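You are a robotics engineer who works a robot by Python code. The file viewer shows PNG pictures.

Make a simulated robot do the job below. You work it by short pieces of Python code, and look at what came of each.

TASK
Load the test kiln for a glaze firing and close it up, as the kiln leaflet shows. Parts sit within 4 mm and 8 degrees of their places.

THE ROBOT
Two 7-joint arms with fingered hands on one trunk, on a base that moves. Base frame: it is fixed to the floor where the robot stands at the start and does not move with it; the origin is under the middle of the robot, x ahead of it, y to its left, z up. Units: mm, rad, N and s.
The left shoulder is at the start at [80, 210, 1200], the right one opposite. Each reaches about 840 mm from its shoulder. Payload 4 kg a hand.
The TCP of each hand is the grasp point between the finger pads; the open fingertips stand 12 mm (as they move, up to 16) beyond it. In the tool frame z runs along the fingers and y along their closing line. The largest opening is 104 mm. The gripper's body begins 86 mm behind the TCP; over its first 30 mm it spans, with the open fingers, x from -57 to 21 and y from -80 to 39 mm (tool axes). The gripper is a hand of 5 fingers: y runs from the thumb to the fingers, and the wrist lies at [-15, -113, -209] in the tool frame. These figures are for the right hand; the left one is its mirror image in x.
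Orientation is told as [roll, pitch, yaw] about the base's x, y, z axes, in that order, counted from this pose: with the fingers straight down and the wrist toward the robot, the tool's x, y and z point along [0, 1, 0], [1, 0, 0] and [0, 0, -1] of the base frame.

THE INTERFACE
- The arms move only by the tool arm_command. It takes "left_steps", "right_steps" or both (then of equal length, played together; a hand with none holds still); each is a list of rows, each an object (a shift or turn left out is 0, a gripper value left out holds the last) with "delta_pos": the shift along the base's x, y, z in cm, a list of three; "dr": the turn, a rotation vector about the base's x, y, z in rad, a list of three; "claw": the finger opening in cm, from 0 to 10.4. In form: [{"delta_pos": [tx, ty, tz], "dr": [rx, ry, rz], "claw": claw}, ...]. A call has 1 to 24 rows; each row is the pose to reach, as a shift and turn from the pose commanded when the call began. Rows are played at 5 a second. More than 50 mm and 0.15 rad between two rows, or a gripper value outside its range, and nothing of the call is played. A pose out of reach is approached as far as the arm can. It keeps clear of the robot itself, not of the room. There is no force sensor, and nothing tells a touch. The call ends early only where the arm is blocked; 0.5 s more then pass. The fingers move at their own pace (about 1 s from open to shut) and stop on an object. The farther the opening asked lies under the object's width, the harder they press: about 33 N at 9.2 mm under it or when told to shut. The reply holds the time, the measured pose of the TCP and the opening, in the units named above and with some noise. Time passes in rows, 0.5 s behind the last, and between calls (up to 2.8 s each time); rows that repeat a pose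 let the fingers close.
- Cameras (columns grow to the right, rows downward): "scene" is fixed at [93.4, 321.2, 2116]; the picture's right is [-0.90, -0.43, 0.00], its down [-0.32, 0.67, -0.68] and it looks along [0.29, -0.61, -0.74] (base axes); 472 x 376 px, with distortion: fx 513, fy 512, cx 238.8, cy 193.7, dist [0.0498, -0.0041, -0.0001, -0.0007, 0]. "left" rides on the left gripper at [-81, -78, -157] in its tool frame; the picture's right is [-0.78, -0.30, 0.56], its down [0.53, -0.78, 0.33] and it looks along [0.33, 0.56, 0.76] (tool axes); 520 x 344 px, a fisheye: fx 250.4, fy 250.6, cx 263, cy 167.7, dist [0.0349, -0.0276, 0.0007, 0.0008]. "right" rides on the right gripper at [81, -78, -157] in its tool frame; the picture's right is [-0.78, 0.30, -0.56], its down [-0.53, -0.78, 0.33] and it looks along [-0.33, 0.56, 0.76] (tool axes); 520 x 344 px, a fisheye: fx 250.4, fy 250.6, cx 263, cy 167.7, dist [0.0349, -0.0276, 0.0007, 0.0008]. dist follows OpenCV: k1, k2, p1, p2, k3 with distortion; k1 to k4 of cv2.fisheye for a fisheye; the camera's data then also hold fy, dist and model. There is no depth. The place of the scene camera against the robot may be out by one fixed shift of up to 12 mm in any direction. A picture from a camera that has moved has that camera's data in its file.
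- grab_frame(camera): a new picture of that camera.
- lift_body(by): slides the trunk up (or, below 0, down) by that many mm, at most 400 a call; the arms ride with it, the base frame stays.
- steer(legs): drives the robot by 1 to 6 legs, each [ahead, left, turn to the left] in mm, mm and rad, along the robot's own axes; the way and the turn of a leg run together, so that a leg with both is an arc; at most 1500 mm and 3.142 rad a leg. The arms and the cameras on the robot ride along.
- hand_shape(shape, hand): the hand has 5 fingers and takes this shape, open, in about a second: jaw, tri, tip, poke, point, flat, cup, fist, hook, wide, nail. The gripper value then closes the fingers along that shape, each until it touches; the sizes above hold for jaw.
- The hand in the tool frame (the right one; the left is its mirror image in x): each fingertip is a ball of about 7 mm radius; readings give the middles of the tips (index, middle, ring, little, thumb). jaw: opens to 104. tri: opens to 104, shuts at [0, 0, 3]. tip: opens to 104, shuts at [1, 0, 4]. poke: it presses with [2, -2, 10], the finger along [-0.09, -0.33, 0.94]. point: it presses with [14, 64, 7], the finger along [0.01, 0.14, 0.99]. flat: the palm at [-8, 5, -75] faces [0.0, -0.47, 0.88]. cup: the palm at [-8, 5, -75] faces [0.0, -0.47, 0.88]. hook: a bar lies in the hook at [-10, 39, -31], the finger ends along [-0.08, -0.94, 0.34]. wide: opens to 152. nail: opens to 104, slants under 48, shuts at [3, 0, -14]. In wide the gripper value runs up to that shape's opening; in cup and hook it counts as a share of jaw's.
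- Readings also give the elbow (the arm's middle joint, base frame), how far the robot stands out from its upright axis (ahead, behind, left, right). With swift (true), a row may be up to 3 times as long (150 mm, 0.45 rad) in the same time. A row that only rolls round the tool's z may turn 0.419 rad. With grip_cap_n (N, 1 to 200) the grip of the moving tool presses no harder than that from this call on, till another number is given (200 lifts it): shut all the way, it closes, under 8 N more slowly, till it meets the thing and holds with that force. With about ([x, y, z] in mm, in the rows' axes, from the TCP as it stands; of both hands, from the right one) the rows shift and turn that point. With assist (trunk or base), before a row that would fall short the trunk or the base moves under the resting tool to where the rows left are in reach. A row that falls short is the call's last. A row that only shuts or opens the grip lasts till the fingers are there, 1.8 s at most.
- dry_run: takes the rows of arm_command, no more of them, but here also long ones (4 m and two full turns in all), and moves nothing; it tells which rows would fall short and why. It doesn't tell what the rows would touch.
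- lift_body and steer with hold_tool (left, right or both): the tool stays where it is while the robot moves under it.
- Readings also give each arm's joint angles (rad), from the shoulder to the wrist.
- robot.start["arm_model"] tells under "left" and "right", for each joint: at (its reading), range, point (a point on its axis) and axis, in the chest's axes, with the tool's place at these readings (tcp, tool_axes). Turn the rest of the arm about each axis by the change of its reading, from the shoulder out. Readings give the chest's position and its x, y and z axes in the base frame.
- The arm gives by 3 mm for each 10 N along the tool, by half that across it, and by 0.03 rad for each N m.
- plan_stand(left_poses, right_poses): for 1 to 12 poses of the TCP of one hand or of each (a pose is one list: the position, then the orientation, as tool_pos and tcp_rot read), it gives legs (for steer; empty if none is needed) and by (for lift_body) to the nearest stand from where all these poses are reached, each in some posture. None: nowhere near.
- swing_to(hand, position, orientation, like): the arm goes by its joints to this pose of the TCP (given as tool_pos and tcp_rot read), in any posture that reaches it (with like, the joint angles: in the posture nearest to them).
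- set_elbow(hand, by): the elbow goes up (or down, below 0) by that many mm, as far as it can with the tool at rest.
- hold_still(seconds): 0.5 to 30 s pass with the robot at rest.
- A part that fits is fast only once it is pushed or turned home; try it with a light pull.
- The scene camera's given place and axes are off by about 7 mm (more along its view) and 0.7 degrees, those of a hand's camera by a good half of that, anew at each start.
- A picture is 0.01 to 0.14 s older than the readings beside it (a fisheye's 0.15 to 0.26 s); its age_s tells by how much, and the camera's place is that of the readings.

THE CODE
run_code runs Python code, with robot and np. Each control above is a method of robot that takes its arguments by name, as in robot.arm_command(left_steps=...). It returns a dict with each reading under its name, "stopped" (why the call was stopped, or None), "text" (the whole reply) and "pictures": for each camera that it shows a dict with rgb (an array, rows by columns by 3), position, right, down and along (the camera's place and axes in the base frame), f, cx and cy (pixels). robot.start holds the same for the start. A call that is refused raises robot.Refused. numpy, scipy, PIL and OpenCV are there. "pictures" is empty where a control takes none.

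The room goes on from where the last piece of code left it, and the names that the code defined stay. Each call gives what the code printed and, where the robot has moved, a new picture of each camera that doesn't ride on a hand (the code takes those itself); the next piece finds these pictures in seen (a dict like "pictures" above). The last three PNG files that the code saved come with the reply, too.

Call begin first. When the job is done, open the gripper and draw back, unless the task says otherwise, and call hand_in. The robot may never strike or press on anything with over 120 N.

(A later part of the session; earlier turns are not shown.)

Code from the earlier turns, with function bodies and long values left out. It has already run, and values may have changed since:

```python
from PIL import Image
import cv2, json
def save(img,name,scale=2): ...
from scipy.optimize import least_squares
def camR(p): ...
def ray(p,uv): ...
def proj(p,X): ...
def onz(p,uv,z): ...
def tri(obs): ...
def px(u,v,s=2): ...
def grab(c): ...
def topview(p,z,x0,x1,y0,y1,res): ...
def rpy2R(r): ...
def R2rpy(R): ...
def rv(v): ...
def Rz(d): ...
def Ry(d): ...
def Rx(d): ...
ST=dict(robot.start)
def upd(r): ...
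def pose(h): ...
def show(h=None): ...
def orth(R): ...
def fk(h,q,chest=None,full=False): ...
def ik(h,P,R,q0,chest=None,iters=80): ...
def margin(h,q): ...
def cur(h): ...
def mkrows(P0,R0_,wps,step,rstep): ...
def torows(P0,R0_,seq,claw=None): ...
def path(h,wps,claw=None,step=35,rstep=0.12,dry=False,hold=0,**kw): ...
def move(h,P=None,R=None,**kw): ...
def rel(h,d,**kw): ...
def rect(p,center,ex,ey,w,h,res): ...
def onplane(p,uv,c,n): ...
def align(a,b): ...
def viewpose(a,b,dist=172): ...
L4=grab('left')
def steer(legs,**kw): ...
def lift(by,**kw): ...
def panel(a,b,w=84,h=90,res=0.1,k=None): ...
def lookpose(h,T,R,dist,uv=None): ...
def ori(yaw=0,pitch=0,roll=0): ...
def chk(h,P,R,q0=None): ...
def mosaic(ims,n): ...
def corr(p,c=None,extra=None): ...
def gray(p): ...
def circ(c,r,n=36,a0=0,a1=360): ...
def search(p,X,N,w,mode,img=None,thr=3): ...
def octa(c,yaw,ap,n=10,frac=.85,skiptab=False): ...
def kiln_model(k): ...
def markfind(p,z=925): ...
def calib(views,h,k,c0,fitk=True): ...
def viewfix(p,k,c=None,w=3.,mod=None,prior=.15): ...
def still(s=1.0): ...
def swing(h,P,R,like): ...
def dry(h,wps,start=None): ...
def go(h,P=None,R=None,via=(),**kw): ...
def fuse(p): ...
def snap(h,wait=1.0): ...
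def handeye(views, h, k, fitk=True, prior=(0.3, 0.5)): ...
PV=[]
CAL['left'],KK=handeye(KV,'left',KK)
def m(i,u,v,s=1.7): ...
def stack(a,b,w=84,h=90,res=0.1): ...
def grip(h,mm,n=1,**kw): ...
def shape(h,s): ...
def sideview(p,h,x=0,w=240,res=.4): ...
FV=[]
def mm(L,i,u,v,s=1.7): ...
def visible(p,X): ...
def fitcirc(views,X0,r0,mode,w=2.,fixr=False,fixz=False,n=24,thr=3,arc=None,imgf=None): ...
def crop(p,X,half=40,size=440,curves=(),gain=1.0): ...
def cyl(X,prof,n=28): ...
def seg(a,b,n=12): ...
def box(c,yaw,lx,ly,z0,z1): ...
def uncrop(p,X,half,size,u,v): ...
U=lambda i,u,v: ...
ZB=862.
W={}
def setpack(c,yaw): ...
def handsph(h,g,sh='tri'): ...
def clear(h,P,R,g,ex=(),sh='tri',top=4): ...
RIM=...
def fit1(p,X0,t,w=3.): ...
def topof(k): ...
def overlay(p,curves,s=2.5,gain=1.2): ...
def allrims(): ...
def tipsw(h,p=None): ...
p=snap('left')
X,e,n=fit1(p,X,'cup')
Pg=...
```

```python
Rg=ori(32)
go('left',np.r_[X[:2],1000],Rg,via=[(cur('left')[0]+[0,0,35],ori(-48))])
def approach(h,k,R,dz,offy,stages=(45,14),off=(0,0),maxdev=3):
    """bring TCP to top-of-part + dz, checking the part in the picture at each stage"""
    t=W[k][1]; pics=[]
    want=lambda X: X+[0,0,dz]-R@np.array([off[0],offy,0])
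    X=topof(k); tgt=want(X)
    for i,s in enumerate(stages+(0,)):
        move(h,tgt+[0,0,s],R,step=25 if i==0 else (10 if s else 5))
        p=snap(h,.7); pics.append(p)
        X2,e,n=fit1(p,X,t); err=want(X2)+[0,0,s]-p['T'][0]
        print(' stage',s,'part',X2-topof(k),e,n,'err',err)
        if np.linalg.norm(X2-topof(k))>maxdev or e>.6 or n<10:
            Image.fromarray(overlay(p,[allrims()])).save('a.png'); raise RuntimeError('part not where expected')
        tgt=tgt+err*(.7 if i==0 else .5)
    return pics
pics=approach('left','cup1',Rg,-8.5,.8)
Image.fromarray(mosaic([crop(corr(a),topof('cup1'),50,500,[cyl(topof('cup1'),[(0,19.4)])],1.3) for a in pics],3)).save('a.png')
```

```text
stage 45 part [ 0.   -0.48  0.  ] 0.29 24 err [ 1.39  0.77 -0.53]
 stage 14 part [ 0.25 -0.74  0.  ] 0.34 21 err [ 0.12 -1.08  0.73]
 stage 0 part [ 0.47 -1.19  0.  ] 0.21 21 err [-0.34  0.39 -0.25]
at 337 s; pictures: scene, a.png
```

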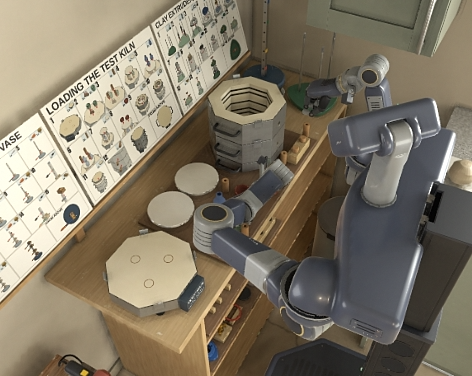

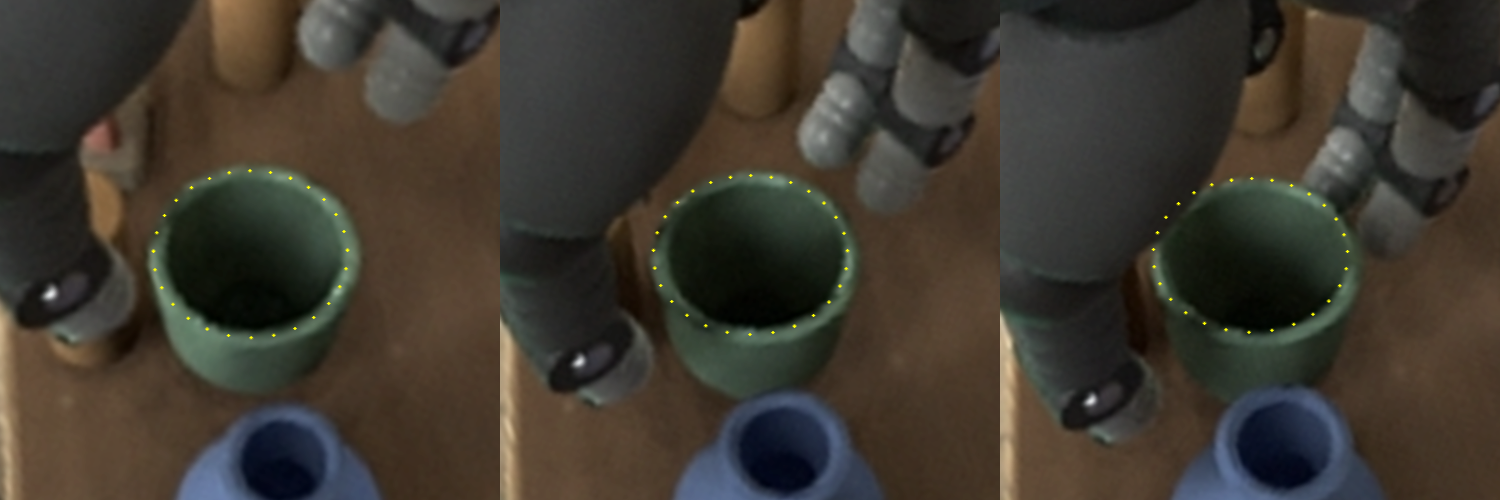

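```python
def close(h,N=6):
    grip(h,0,grip_cap_n=N); still(.8); print('gap',ST[h+'_finger_gap'],ST[h+'_fingertips'])
def inhand(p,k,Xguess):
    X,e,n=fit1(p,Xguess,W[k][1]); t,R=p['T']; return R.T@(X-t),X,e,n
close('left',6)
pa=snap('left',.5); o,X,e,n=inhand(pa,'cup1',topof('cup1')); print(o,X,e,n)
rel('left',[0,0,12],step=4); rel('left',[0,0,90],step=15)
pb=snap('left'); t,R=pb['T']; o2,X2,e,n=inhand(pb,'cup1',t+R@o); print(o2,X2,e,n,ST['left_finger_gap'])
prof=[(0,19.4),(-24,20),(-38,14)]
Image.fromarray(mosaic([crop(corr(pa),X,50,600,[cyl(X,prof)],1.3),crop(corr(pb),X2,50,600,[cyl(X2,prof)],1.3)],2)).save('a.png')
```

```text
gap 33.2 [[-8.9, 22.4, 4.6], [8.7, 23.0, 5.1], [24.5, -6.2, -63.4], [37.0, -5.5, -69.5], [-0.2, -25.6, 3.1]]
[ 0.14 -1.55 -8.29] [ 526.99 -566.79  900.  ] 0.53 21
[ 1.02 -1.12 -8.29] [ 526.56 -564.95 1001.47] 0.53 21 33.2
at 344 s; pictures: scene, a.png
```

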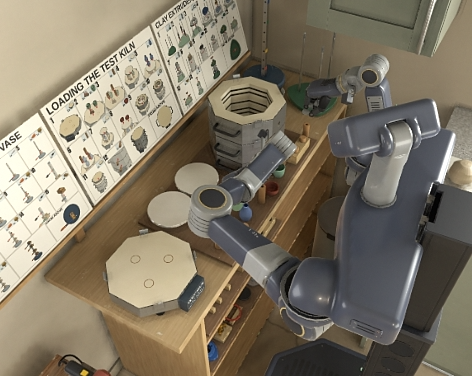

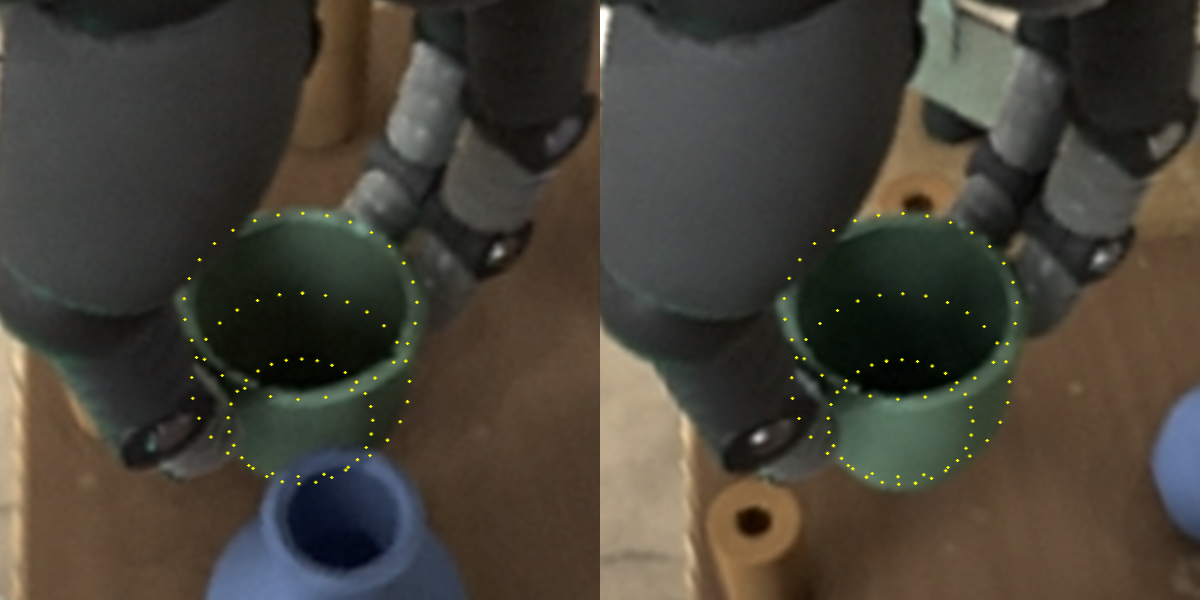

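```python
KC=KK[:3].copy(); KYAW=np.degrees(KK[3]/100); KR=Rz(KYAW)
def kw(x,y,z=0): return KC+KR@np.array([x,y,z],float)
def kinv(X): return KR.T@(np.array(X)-KC)
def handmask(p,uv):
    x=uv[:,0] if p['h']=='left' else 526-uv[:,0]; y=uv[:,1]
    poly=np.array([[0,205],[120,150],[170,112],[200,112],[250,135],[285,165],[290,215],[305,265],[300,298],[250,292],[178,250],[140,344],[0,344]],np.float32)
    return np.array([cv2.pointPolygonTest(poly,(float(a),float(b)),False)<0 for a,b in zip(x,y)])
def kfix(p,mod=None,prior=.4,w=2.5,verbose=False):
    if mod is None: mod=kiln_model(KK)
    e=np.zeros(6)
    for it in range(2):
        o=[search(corr(p,None,e),X,N,w if it==0 else 1.2,md) for X,N,md in mod]
        o=[(m_,n_,ok&handmask(p,m_)) for m_,n_,ok in o]
        def g(x):
            q=corr(p,None,x); return np.r_[np.concatenate([((proj(q,X)-m_)*n_).sum(1)[ok] for (X,N,md),(m_,n_,ok) in zip(mod,o)]),x*prior*np.array([1,1,1,2,2,2])]
        s=least_squares(g,e,loss='cauchy',f_scale=.4); e=s.x
    q0=corr(p); q1=corr(p,None,e); dR=camR(q1).T@camR(q0); f=lambda X: q1['position']+dR@(X-q0['position'])
    out=dict(p); out['position']=f(p['position']); out['right'],out['down'],out['along']=camR(p)@dR.T
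    out['T']=(f(p['T'][0]),dR@p['T'][1]); out['fix']=(out['T'][0]-p['T'][0],len(s.fun)-6,round(float(np.sqrt(np.median(s.fun**2))),2))
    if verbose: print('  kfix',out['fix'])
    return out
def kcurves(): return np.vstack([X for X,N,md in kiln_model(KK)])
def lineup(h,k,o,target,R,heights=(25,6),mod=None,refit=True):
    """target: wanted place of the part's foot. o: part top in tool frame"""
    t=W[k][1]; H=RIM[t][0]; top=np.array(target)+[0,0,H]; tgt=top-R@o; pics=[]
    for i,s in enumerate(heights):
        move(h,tgt+[0,0,s],R,step=25 if i==0 else 7)
        p=kfix(snap(h,.8),mod); pics.append(p); T,Rt=p['T']
        X=T+Rt@o
        if refit:
            X2,e,n=fit1(p,X,t,2.); print('  in hand',Rt.T@(X2-T),e,n)
            if e<.7 and n>=10: X=X2
        err=top+[0,0,s]-X; print(' height',s,'fix',p['fix'],'err',err)
        tgt=tgt+err*(.9 if i==0 else .8)
    return tgt,pics
oC=o2.copy(); Rp=ori(-15); TG=kw(22.5,39)
go('left',TG+[0,0,120],Rp,via=[([590,-430,1040],ori(10))]); show('left')
tgt,pics=lineup('left','cup1',oC,TG,Rp)
Image.fromarray(overlay(pics[-1],[kcurves(),cyl(TG+[0,0,44],[(0,19.4),(-38,14)])])).save('a.png')
```

```text
left [ 688.8 -267.1 1039.7] [ -0.1  -0.2 -15.1] gap 33.1 q [ 0.77  1.71 -1.54  1.58  1.33 -1.06  0.65] elb [ 388.    12.4 1243. ]
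base [110.5, -420.8, -0.0] chest [112.8, -420.0, 1204.1] t 346.5
  in hand [ 0.67 -1.75 -8.3 ] 0.37 18
 height 25 fix (array([-0.42, -0.24, -0.29]), 106, 0.07) err [ 1.59  1.1  -0.22]
  in hand [ 0.78 -1.64 -8.29] 0.47 17
 height 6 fix (array([ 0.31,  0.5 , -0.5 ]), 103, 0.08) err [-0.78 -0.19  0.12]
at 350 s; pictures: scene, a.png
```

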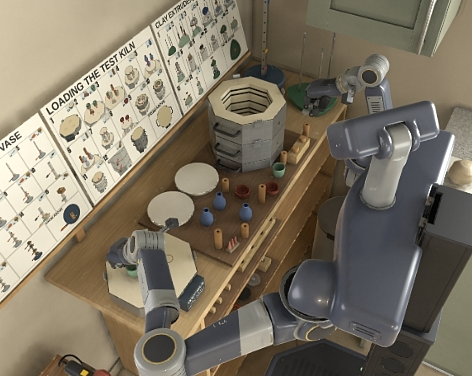

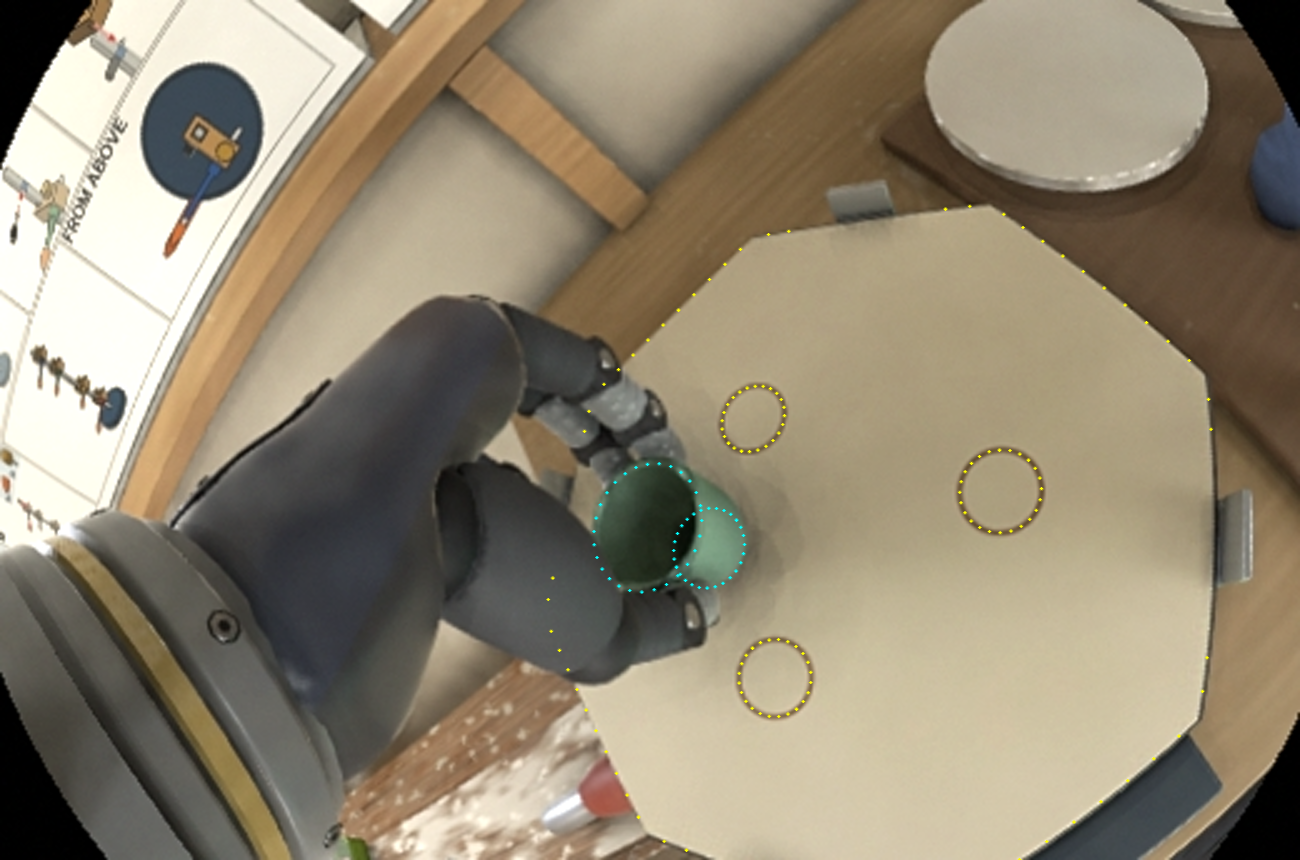

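```python
def setdown(h,k,tgt,target,g,press=.7,mod=None,up=70):
    move(h,tgt+[0,0,-press],step=2.5); still(.5)
    grip(h,g); still(.5)
    p=kfix(snap(h,.5),mod); t=W[k][1]; top=np.array(target)+[0,0,RIM[t][0]]
    X,e,n=fit1(p,top,t); print('released: off',KR.T@(X-top),e,n,'gap',ST[h+'_finger_gap'])
    rel(h,[0,0,20],step=6); rel(h,[0,0,up-20],step=15)
    p2=kfix(snap(h,.8),mod); X,e,n=fit1(p2,top,t); print('clear: off',KR.T@(X-top),e,n)
    W[k][0]=X-[0,0,RIM[t][0]]
    return p,p2
pa,pb=setdown('left','cup1',tgt,TG,54)
Image.fromarray(overlay(pb,[kcurves(),cyl(TG+[0,0,38],[(0,19.4),(-38,14)])])).save('a.png')
```

```text
released: off [-0.62  0.18  0.  ] 0.58 20 gap 53.6
clear: off [-0.82  0.25  0.  ] 0.3 20
at 357 s; pictures: scene, a.png
```

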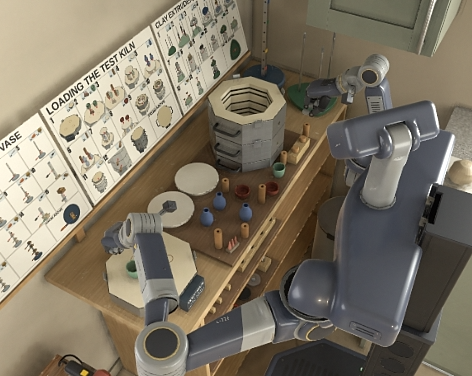

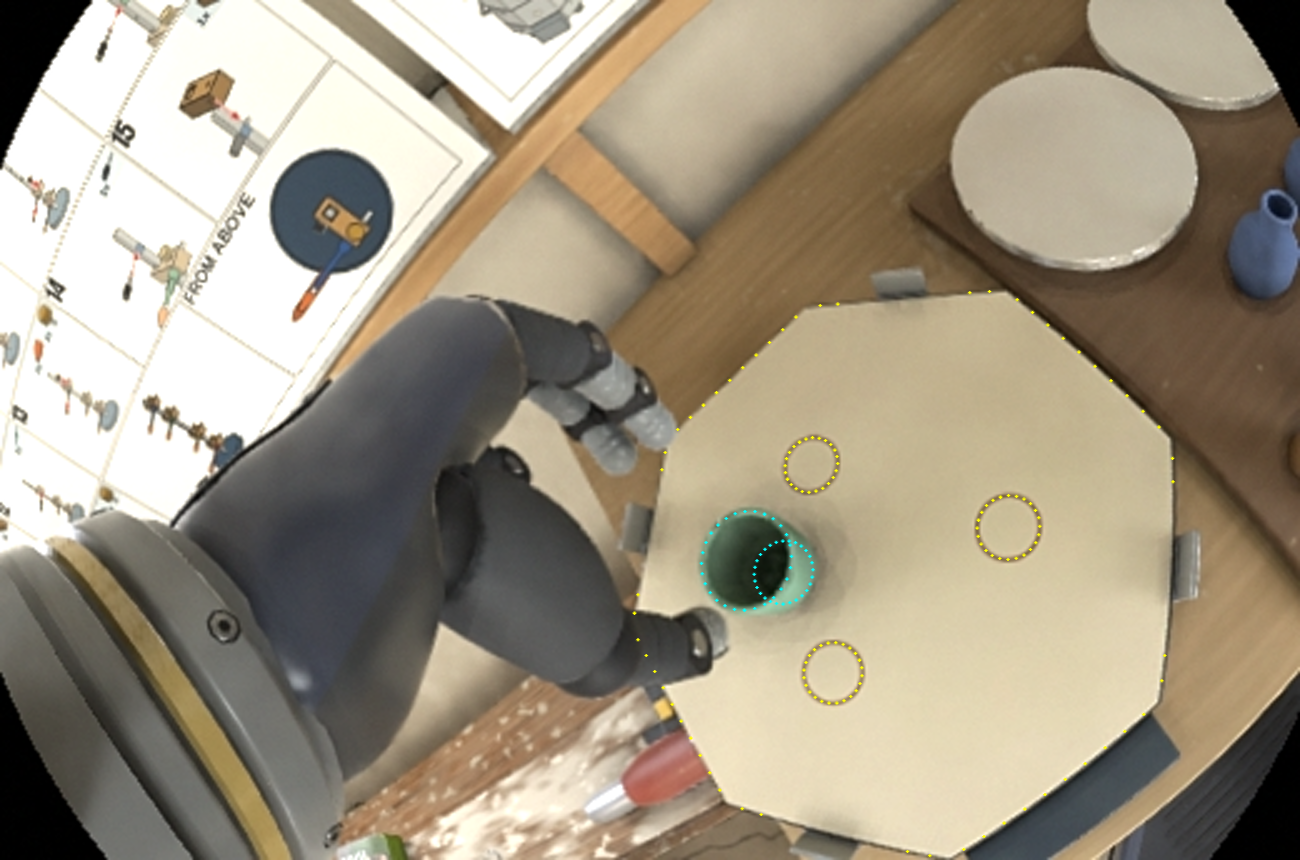

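```python
Rg=ori(-60)
for yw in (-20,-40,-60): print(yw,clear('left',topof('postA')+[0,0,-6],ori(yw),34,['postA']),clear('left',[600,-480,928],ori(yw),34,['postA']))
grip('left',34)
go('left',topof('postA')+[0,0,80],Rg,via=[([620,-400,1040],ori(-30))])
pics=approach('left','postA',Rg,-6.5,0)
Image.fromarray(mosaic([crop(corr(a),topof('postA'),45,500,[cyl(topof('postA'),[(0,11),(-72,11)])],1.3) for a in pics],3)).save('a.png')
```

```text
-20 [(17.3, 'cone2'), (24.7, 'cone1'), (35.5, 'cone0'), (44.2, 'vase1')] [(31.5, 'vase1'), (50.4, 'shelf1'), (60.2, 'cone2'), (66.3, 'cone1')]
-40 [(22.0, 'cone2'), (31.4, 'cone1'), (43.0, 'cone0'), (45.2, 'vase1')] [(22.7, 'vase1'), (49.5, 'shelf1'), (66.3, 'cone2'), (73.6, 'cone1')]
-60 [(28.5, 'cone2'), (38.6, 'cone1'), (42.2, 'cone0'), (43.9, 'vase1')] [(19.8, 'vase1'), (52.4, 'shelf1'), (74.1, 'cone2'), (81.5, 'cone1')]
 stage 45 part [-0.74  0.53  0.  ] 0.26 24 err [-0.29  0.87  0.93]
 stage 14 part [-0.25  1.15  0.  ] 0.21 24 err [ 0.42  0.91 -1.19]
 stage 0 part [0.46 0.65 0.  ] 0.32 24 err [ 0.08  0.93 -0.41]
at 366 s; pictures: scene, a.png
```

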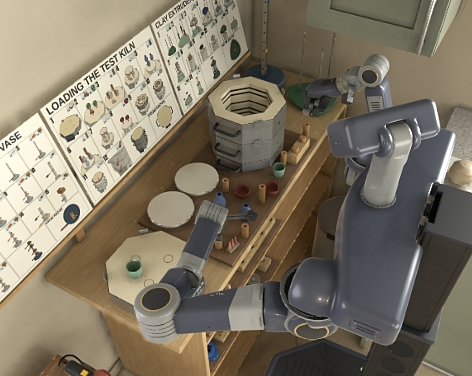

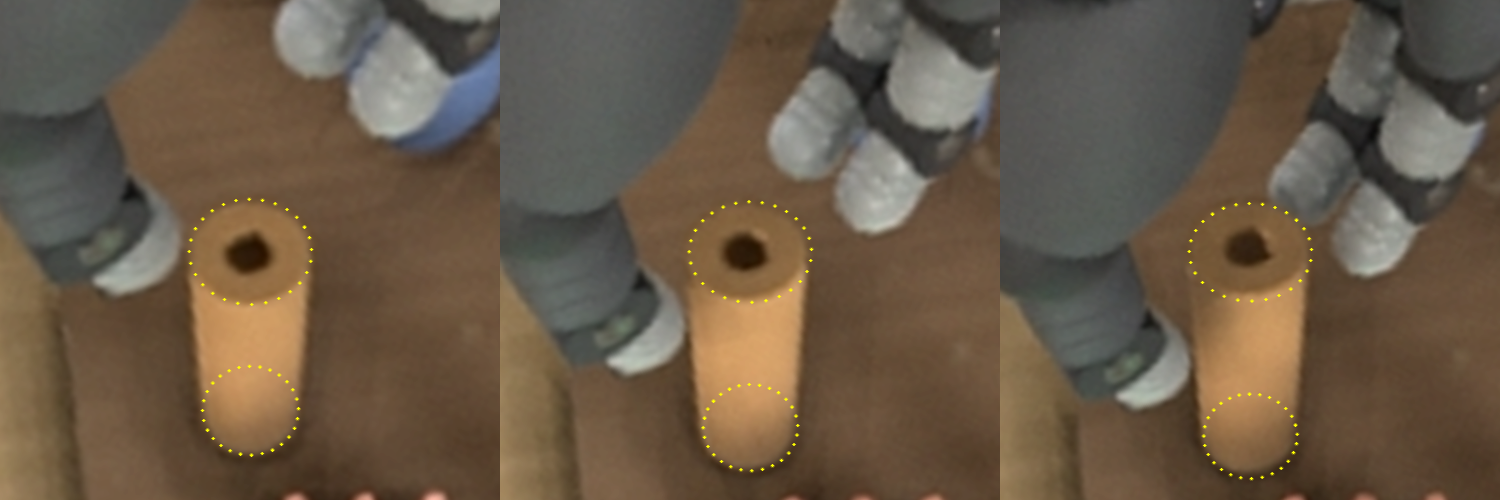

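```python
rel('left',[0,.6,0])
close('left',5)
pa=snap('left',.5); o,X,e,n=inhand(pa,'postA',topof('postA')); print(o,X,e,n)
rel('left',[0,0,12],step=4)
pb=snap('left'); t,R=pb['T']; o2,X2,e,n=inhand(pb,'postA',t+R@o); print(o2,X2,e,n,ST['left_finger_gap'])
prof=[(0,11),(-72,11)]
Image.fromarray(mosaic([crop(corr(pa),X,50,700,[cyl(X,prof)],1.3),crop(corr(pb),X2,50,700,[cyl(X2,prof)],1.3)],2)).save('a.png')
```

```text
gap 15.4 [[-8.3, 14.5, 4.2], [7.4, 12.4, 4.0], [24.9, -6.3, -64.0], [37.0, -5.7, -69.6], [0.0, -17.5, 2.4]]
[-0.16 -1.17 -5.61] [ 547.37 -482.1   934.  ] 0.2 24
[-0.66 -1.37 -5.61] [ 546.69 -483.32  944.76] 0.36 24 15.3
at 371 s; pictures: scene, a.png
```

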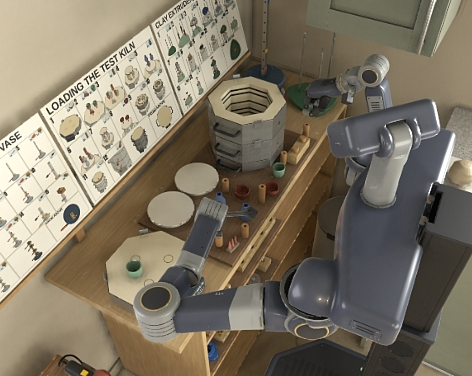

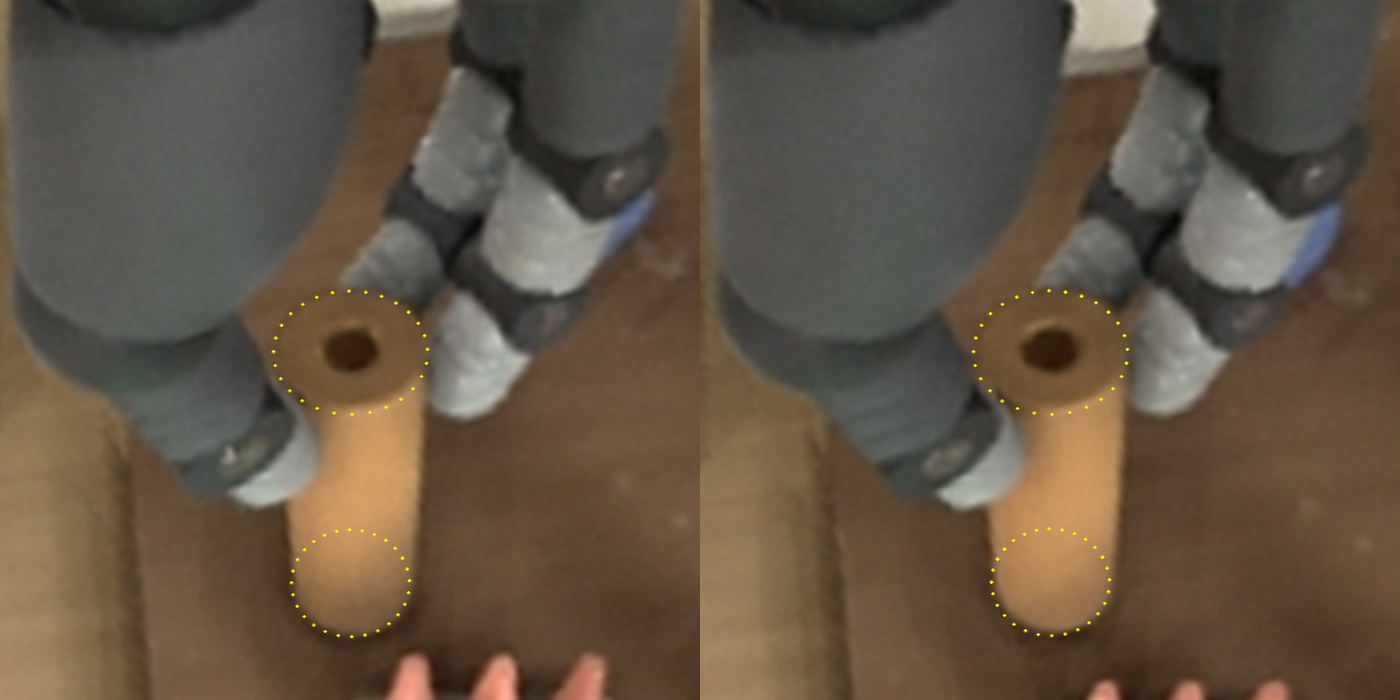

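```python
base0=cur('left')[0]+[0,0,-12]
rel('left',[56,-1,0],step=15)
move('left',base0+[56,-1,-.7],step=3); still(.5); grip('left',34); still(.5)
p=snap('left',.5); print(fit1(p,X+[56,-1,0],'postT'))
rel('left',[0,0,20],step=6); rel('left',[0,0,40],step=15)
p=snap('left'); Xn=fit1(p,X+[56,-1,0],'postT'); print(Xn); W['postA'][0]=Xn[0]-[0,0,72]
for h in ('left','right'):
  for yw in (-12.5,):
    print(h,clear(h,[507.8,-496.3,873],ori(yw),30,['cone0','cone1','cone2']),clear(h,[507.8,-496.3,873],ori(yw),14,[]))
print(dry('left',[([507.8,-496.3,1000],ori(-12.5)),([507.8,-496.3,872],ori(-12.5))]))
Image.fromarray(overlay(p,[allrims(),box([507.8,-496.3],-12.5,16,44,862,872)])).save('a.png')
```

```text
(array([ 602.38, -482.54,  934.  ]), 0.33, 24)
(array([ 602.36, -483.5 ,  934.  ]), 0.26, 24)
left [(33.2, 'postA'), (36.2, 'postB'), (56.0, 'vase1'), (76.2, 'vase3')] [(-2.4, 'cone1'), (-1.6, 'cone0'), (-1.6, 'cone2'), (33.5, 'postB')]
right [(9.7, 'postB'), (33.2, 'postA'), (56.0, 'vase1'), (57.7, 'vase3')] [(-2.4, 'cone1'), (-1.6, 'cone0'), (-1.6, 'cone2'), (9.7, 'postB')]
(True, 'every row is in reach')
at 380 s; pictures: scene, a.png
```

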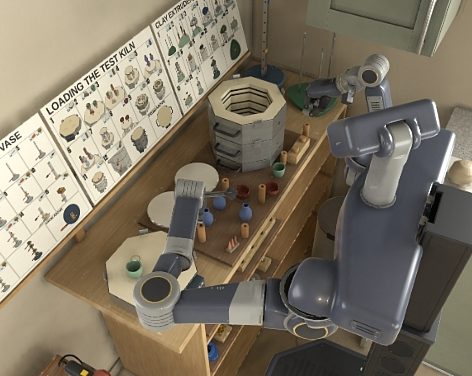

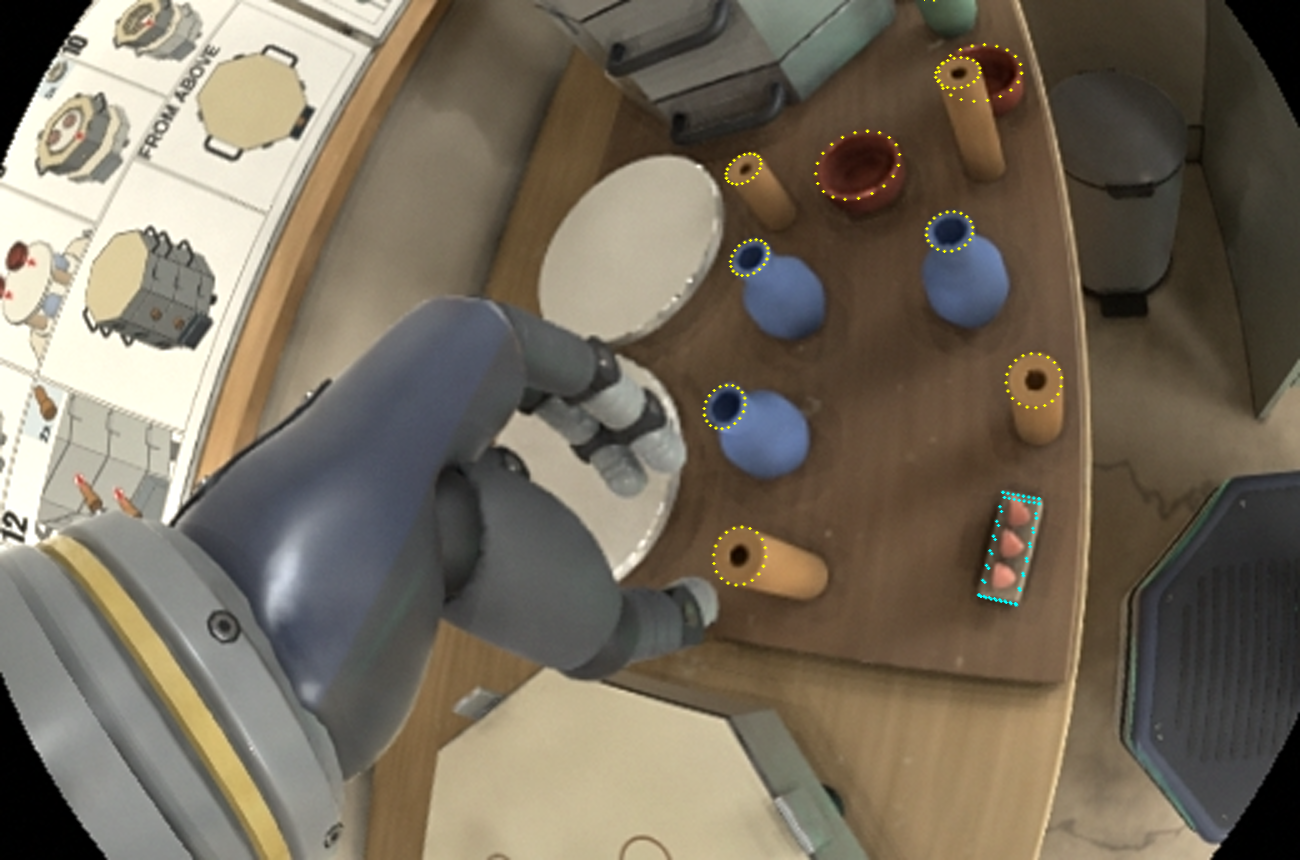

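```python
Rg=ori(-12.5,-3); CP=np.array([507.8,-496.3,ZB]); cyaw=-12.5
def packc(c,yaw,R=None):
    Rm=Rz(yaw) if R is None else R
    B=box([0,0],0,16,44,0,10); tips=np.array([[0,14.*i*.93,44] for i in(-1,0,1)])
    return [B@Rm.T+c,tips@Rm.T+c]
grip('left',28)
go('left',CP+[0,0,90],Rg,via=[([540,-490,1010],ori(-25))])
tgt=CP+[0,0,11.3]; pics=[]
for s in (50,15):
    move('left',tgt+[0,0,s],step=10); p=snap('left'); pics.append(p)
    err=CP+[0,0,11.3+s]-p['T'][0]; print(err); tgt+=err*.6
Image.fromarray(mosaic([crop(corr(a),CP+[0,0,15],45,700,packc(CP,cyaw),1.4) for a in pics],2)).save('a.png'); show('left')
```

```text
[-0.54  1.05  0.26]
[0.25 0.09 0.08]
left [ 506.9 -497.4  888.1] [ -0.1  -3.  -12.5] gap 27.1 q [ 0.01  1.52 -1.94  1.85  0.7  -1.36  1.86] elb [ 492.  -189.4 1189.1]
base [110.5, -420.8, -0.0] chest [111.9, -422.5, 1197.4] t 387.2
at 387 s; pictures: scene, a.png
```

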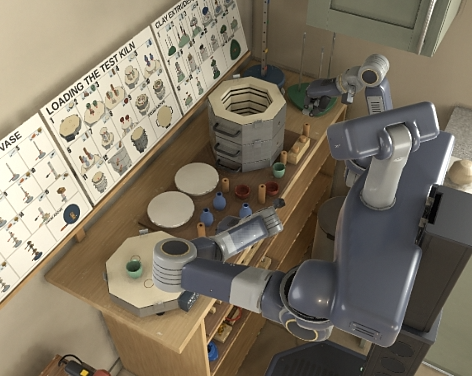

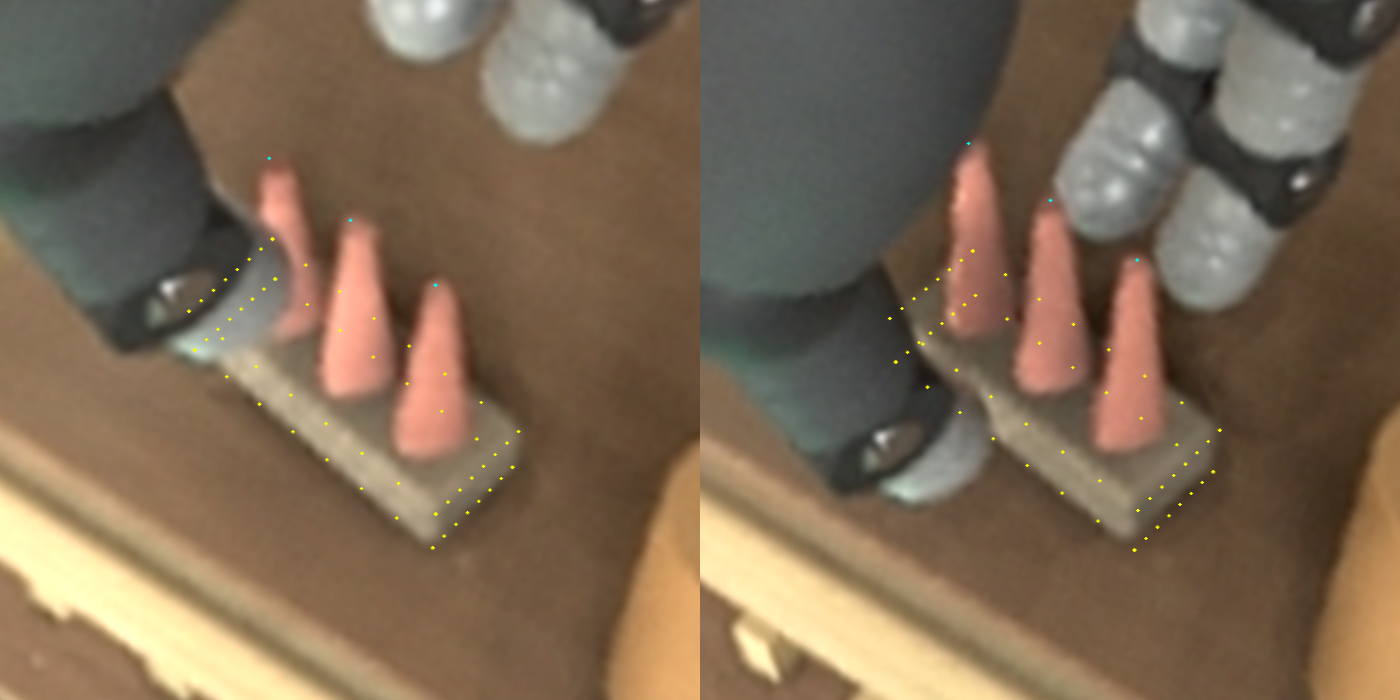

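```python
move('left',tgt,step=4); p=snap('left',.7); print(p['T'][0]-CP); p0=p
close('left',6)
pa=snap('left',.5); print(pa['T'][0]-CP)
rel('left',[0,0,16],step=4)
pb=snap('left'); print(ST['left_finger_gap'])
Image.fromarray(mosaic([crop(corr(p0),CP+[0,0,15],45,600,packc(CP,cyaw),1.4),crop(corr(pa),CP+[0,0,15],45,600,packc(CP,cyaw),1.4),crop(corr(pb),CP+[0,0,31],45,600,packc(CP+pb['T'][0]-pa['T'][0],cyaw),1.4)],3)).save('a.png')
```

```text
[-0.21 -0.88 13.44]
gap 12.5 [[-7.6, 10.4, 3.5], [8.9, 10.9, 3.7], [24.6, -5.9, -64.4], [37.5, -6.1, -70.0], [-0.1, -18.8, 2.8]]
[-0.63 -1.15 13.13]
13.8
at 394 s; pictures: scene, a.png
```

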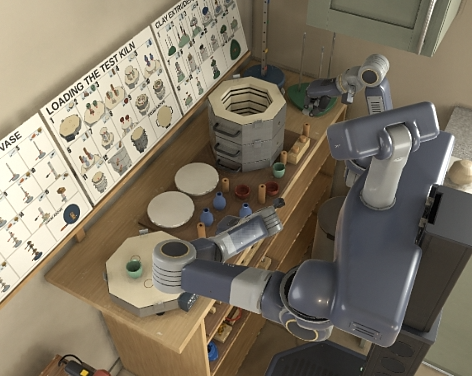

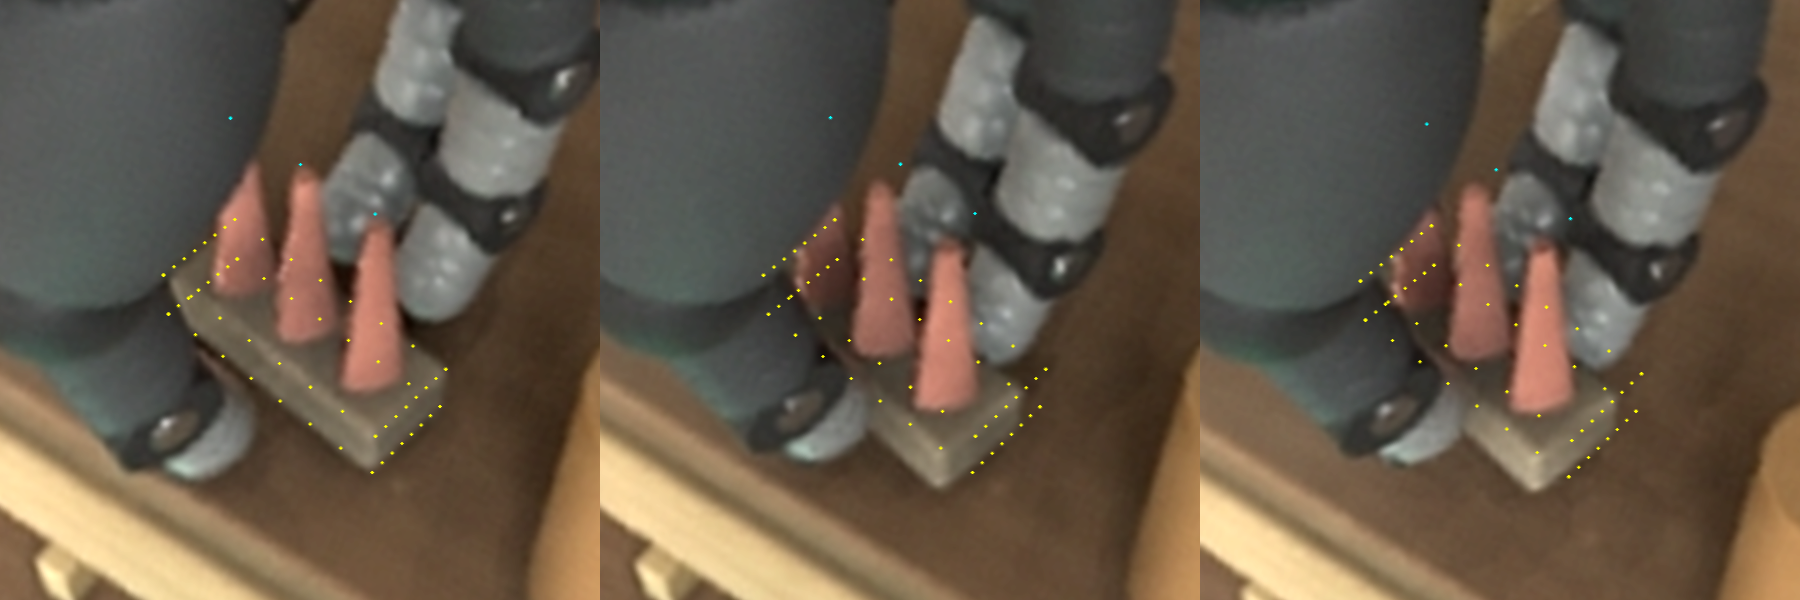

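```python
q0=corr(p0); qb=corr(pb)
f0=[(372,470,0),(444,370,10),(378,224,43),(305,171,43),(373,393,10),(305,343,10)]
f1=[(1534,490),(1616,398),(1541,244),(1474,186),(1542,415),(1479,359)]
Mp=np.array([onz(q0,uncrop(q0,CP+[0,0,15],45,600,u,v)[1],ZB+z) for u,v,z in f0]); Mloc=(Mp-CP)@Rz(cyaw); print(Mloc)
uv=np.array([uncrop(qb,CP+[0,0,31],45,600,u,v)[1] for u,v in f1])
zb=ZB+pb['T'][0][2]-pa['T'][0][2]
def g(x): return np.r_[(proj(qb,Mloc@(Rz(x[2])@Ry(x[3])).T+[x[0],x[1],zb])-uv).ravel(),x[3]*.1]
s=least_squares(g,[505,-496,-15,0]); print(s.x,s.fun)
t,R=pb['T']; oP=R.T@(np.array([s.x[0],s.x[1],zb])-t); RP=R.T@Rz(s.x[2])@Ry(s.x[3]); print(oP)
TG=kw(-53,0); Rp=Rz(KYAW-s.x[2])@Rg
print(np.degrees(R2rpy(Rp)),clear('left',TG-Rp@oP,Rp,30))
rel('left',[0,0,130],step=15)
go('left',TG-Rp@oP+[0,0,70],Rp,step=25)
tgt=TG-Rp@oP; pics=[]
for sh in (25,7):
    move('left',tgt+[0,0,sh],step=8); p=kfix(snap('left')); pics.append(p)
    err=TG+[0,0,sh]-(p['T'][0]+p['T'][1]@oP); print(p['fix'],err); tgt+=err*.8
Image.fromarray(mosaic([crop(corr(a),TG+[0,0,15+sh],50,800,packc(TG+[0,0,sh],KYAW)+[kcurves()],1.2) for a,sh in zip(pics,(25,7))],2)).save('a.png'); show('left')
```

```text
[[ -7.74 -21.8    0.  ]
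 [  7.7  -22.02  10.  ]
 [ -0.35 -13.95  43.  ]
 [  0.22  -0.7   43.  ]
 [ -2.59 -16.97  10.  ]
 [ -2.66  -3.49  10.  ]]
[ 504.5  -494.2   -18.28   -0.49] [ 0.2  -0.15 -0.46  0.15  0.35  0.1   0.46 -0.33 -0.4   0.31 -0.17 -0.01 -0.05]
[ 2.22 -3.62 12.94]
[ 0.   -3.    2.05] [(14.5, 'cup1'), (157.5, 'postA'), (165.5, 'shelf1'), (182.3, 'cone2')]
(array([-0.6 , -0.39, -0.16]), 82, 0.08) [0.   0.76 0.29]
(array([ 0.26, -0.93, -0.28]), 83, 0.08) [ 0.58  0.31 -0.39]
left [ 613.  -302.2  940.8] [ 0.  -3.3  2.1] gap 14.4 q [ 0.67  1.62 -1.8   1.92  0.81 -1.21  1.51] elb [ 412.2   -9.3 1212. ]
base [110.5, -420.8, -0.0] chest [112.2, -420.2, 1193.4] t 403.2
at 403 s; pictures: scene, a.png
```

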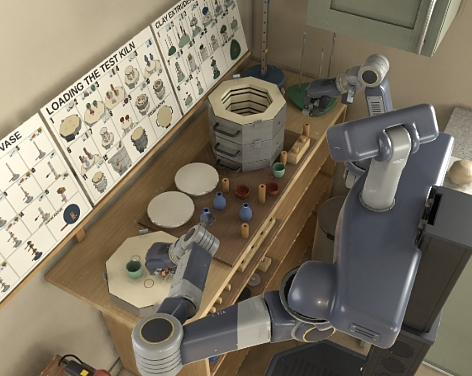

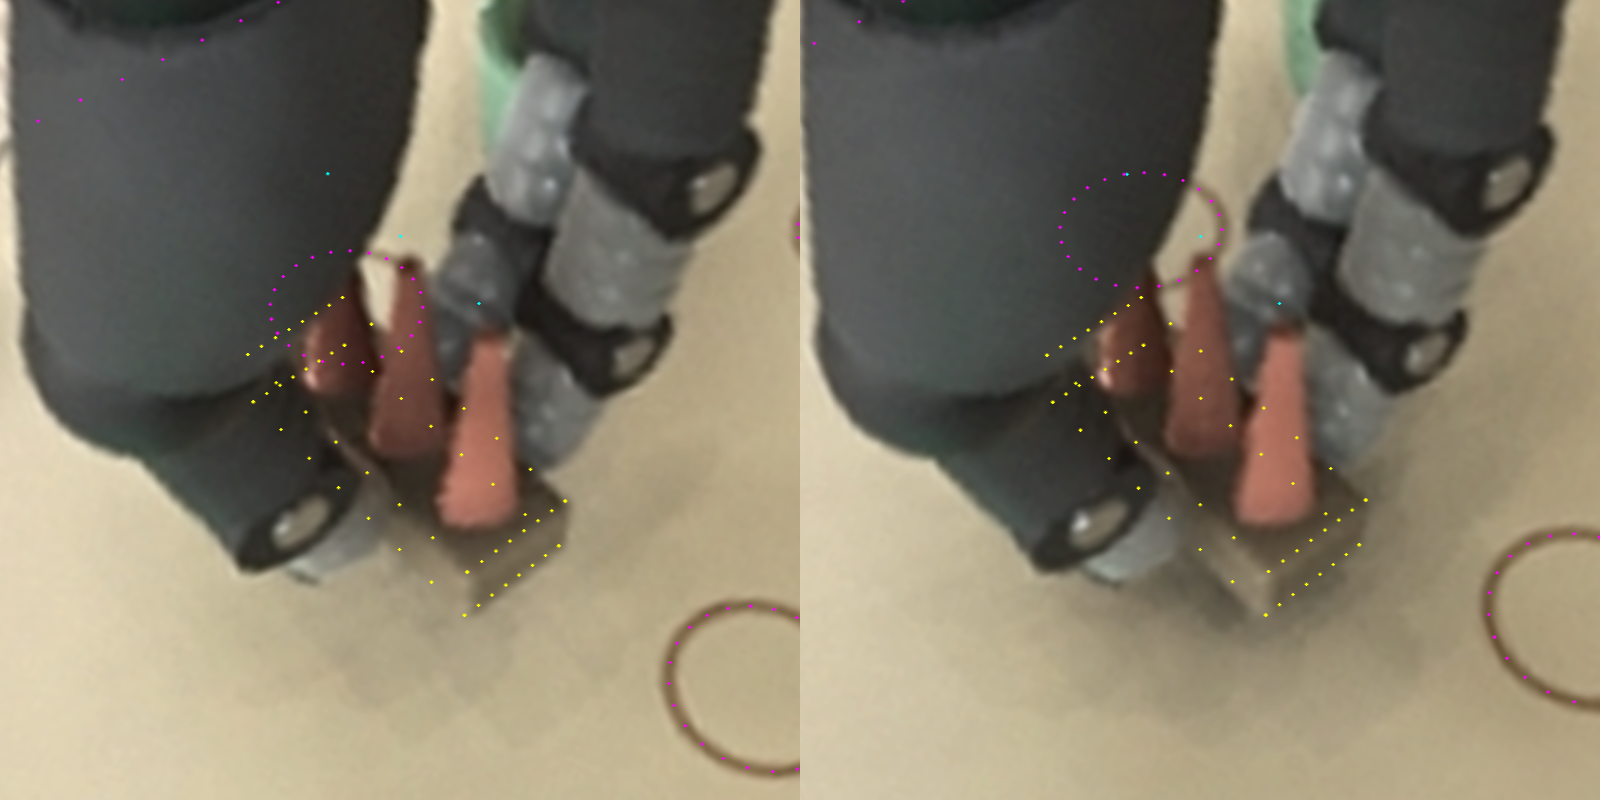

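```python
move('left',tgt+[0,0,-.3],step=2.5); still(.5); p=kfix(snap('left',.5)); print(TG-(p['T'][0]+p['T'][1]@oP))
grip('left',30); still(.5)
rel('left',[0,0,20],step=5); rel('left',[0,0,50],step=12)
pa=kfix(snap('left'))
go('left',lookpose('left',kw(-30,0),ori(-20,-5),250)+[0,0,20],ori(-20,-5)); pb=kfix(snap('left'))
setpack(TG,KYAW)
Image.fromarray(mosaic([crop(corr(a),TG+[0,0,10],50,800,packc(TG,KYAW)+[kcurves()],1.2) for a in (pa,pb)],2)).save('a.png')
```

```text
[-0.09  0.38 -0.17]
at 413 s; pictures: scene, a.png
```

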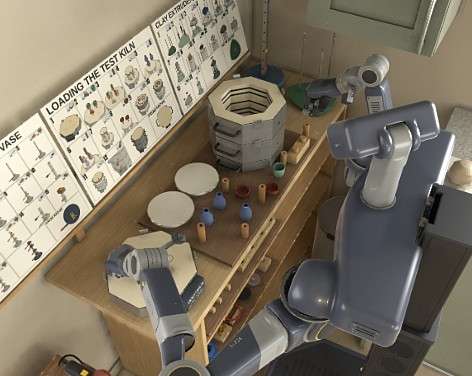

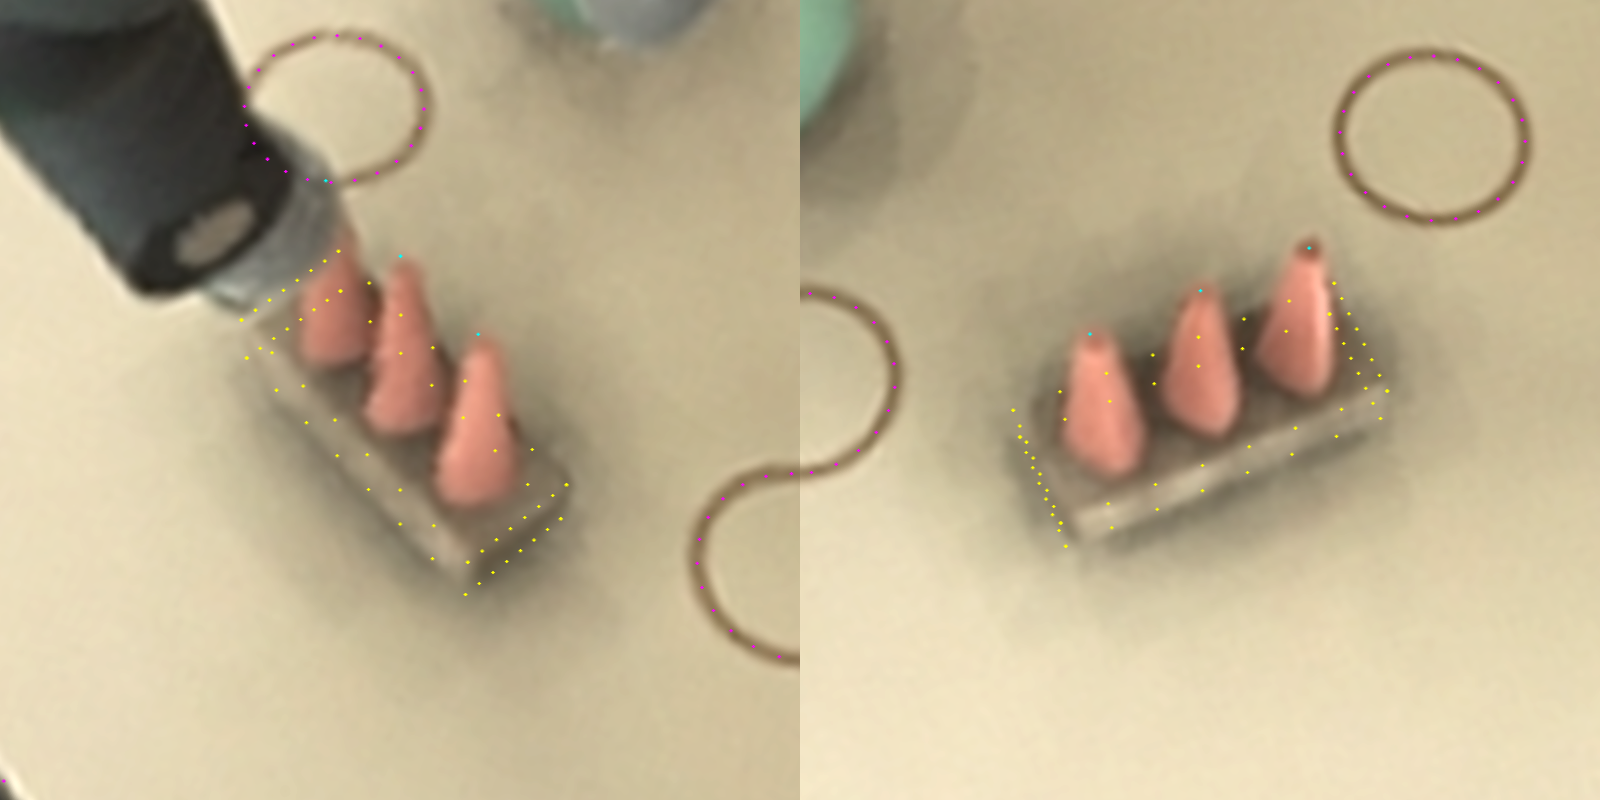

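```python
def ringc(c,yaw,ap=118.6,inn=80,H=84):
    y=np.radians(yaw); c=np.array(c,float)
    return [np.vstack([octa(c,y,ap,12,1)[0],octa(c,y,inn,8,1)[0]]),np.vstack([octa(c-[0,0,H],y,ap+1,12,1)[0],octa(c-[0,0,2*H],y,ap+1,12,1)[0]])]
SC=np.array([657.3,-908,1066.])
Image.fromarray(mosaic([crop(corr(a),SC-[0,0,70],190,800,ringc(SC,0),1.3) for a in (PV[6],FV[0],FV[1],L4)],2)).save('a.png')
```

```text
at 413 s; pictures: a.png
```

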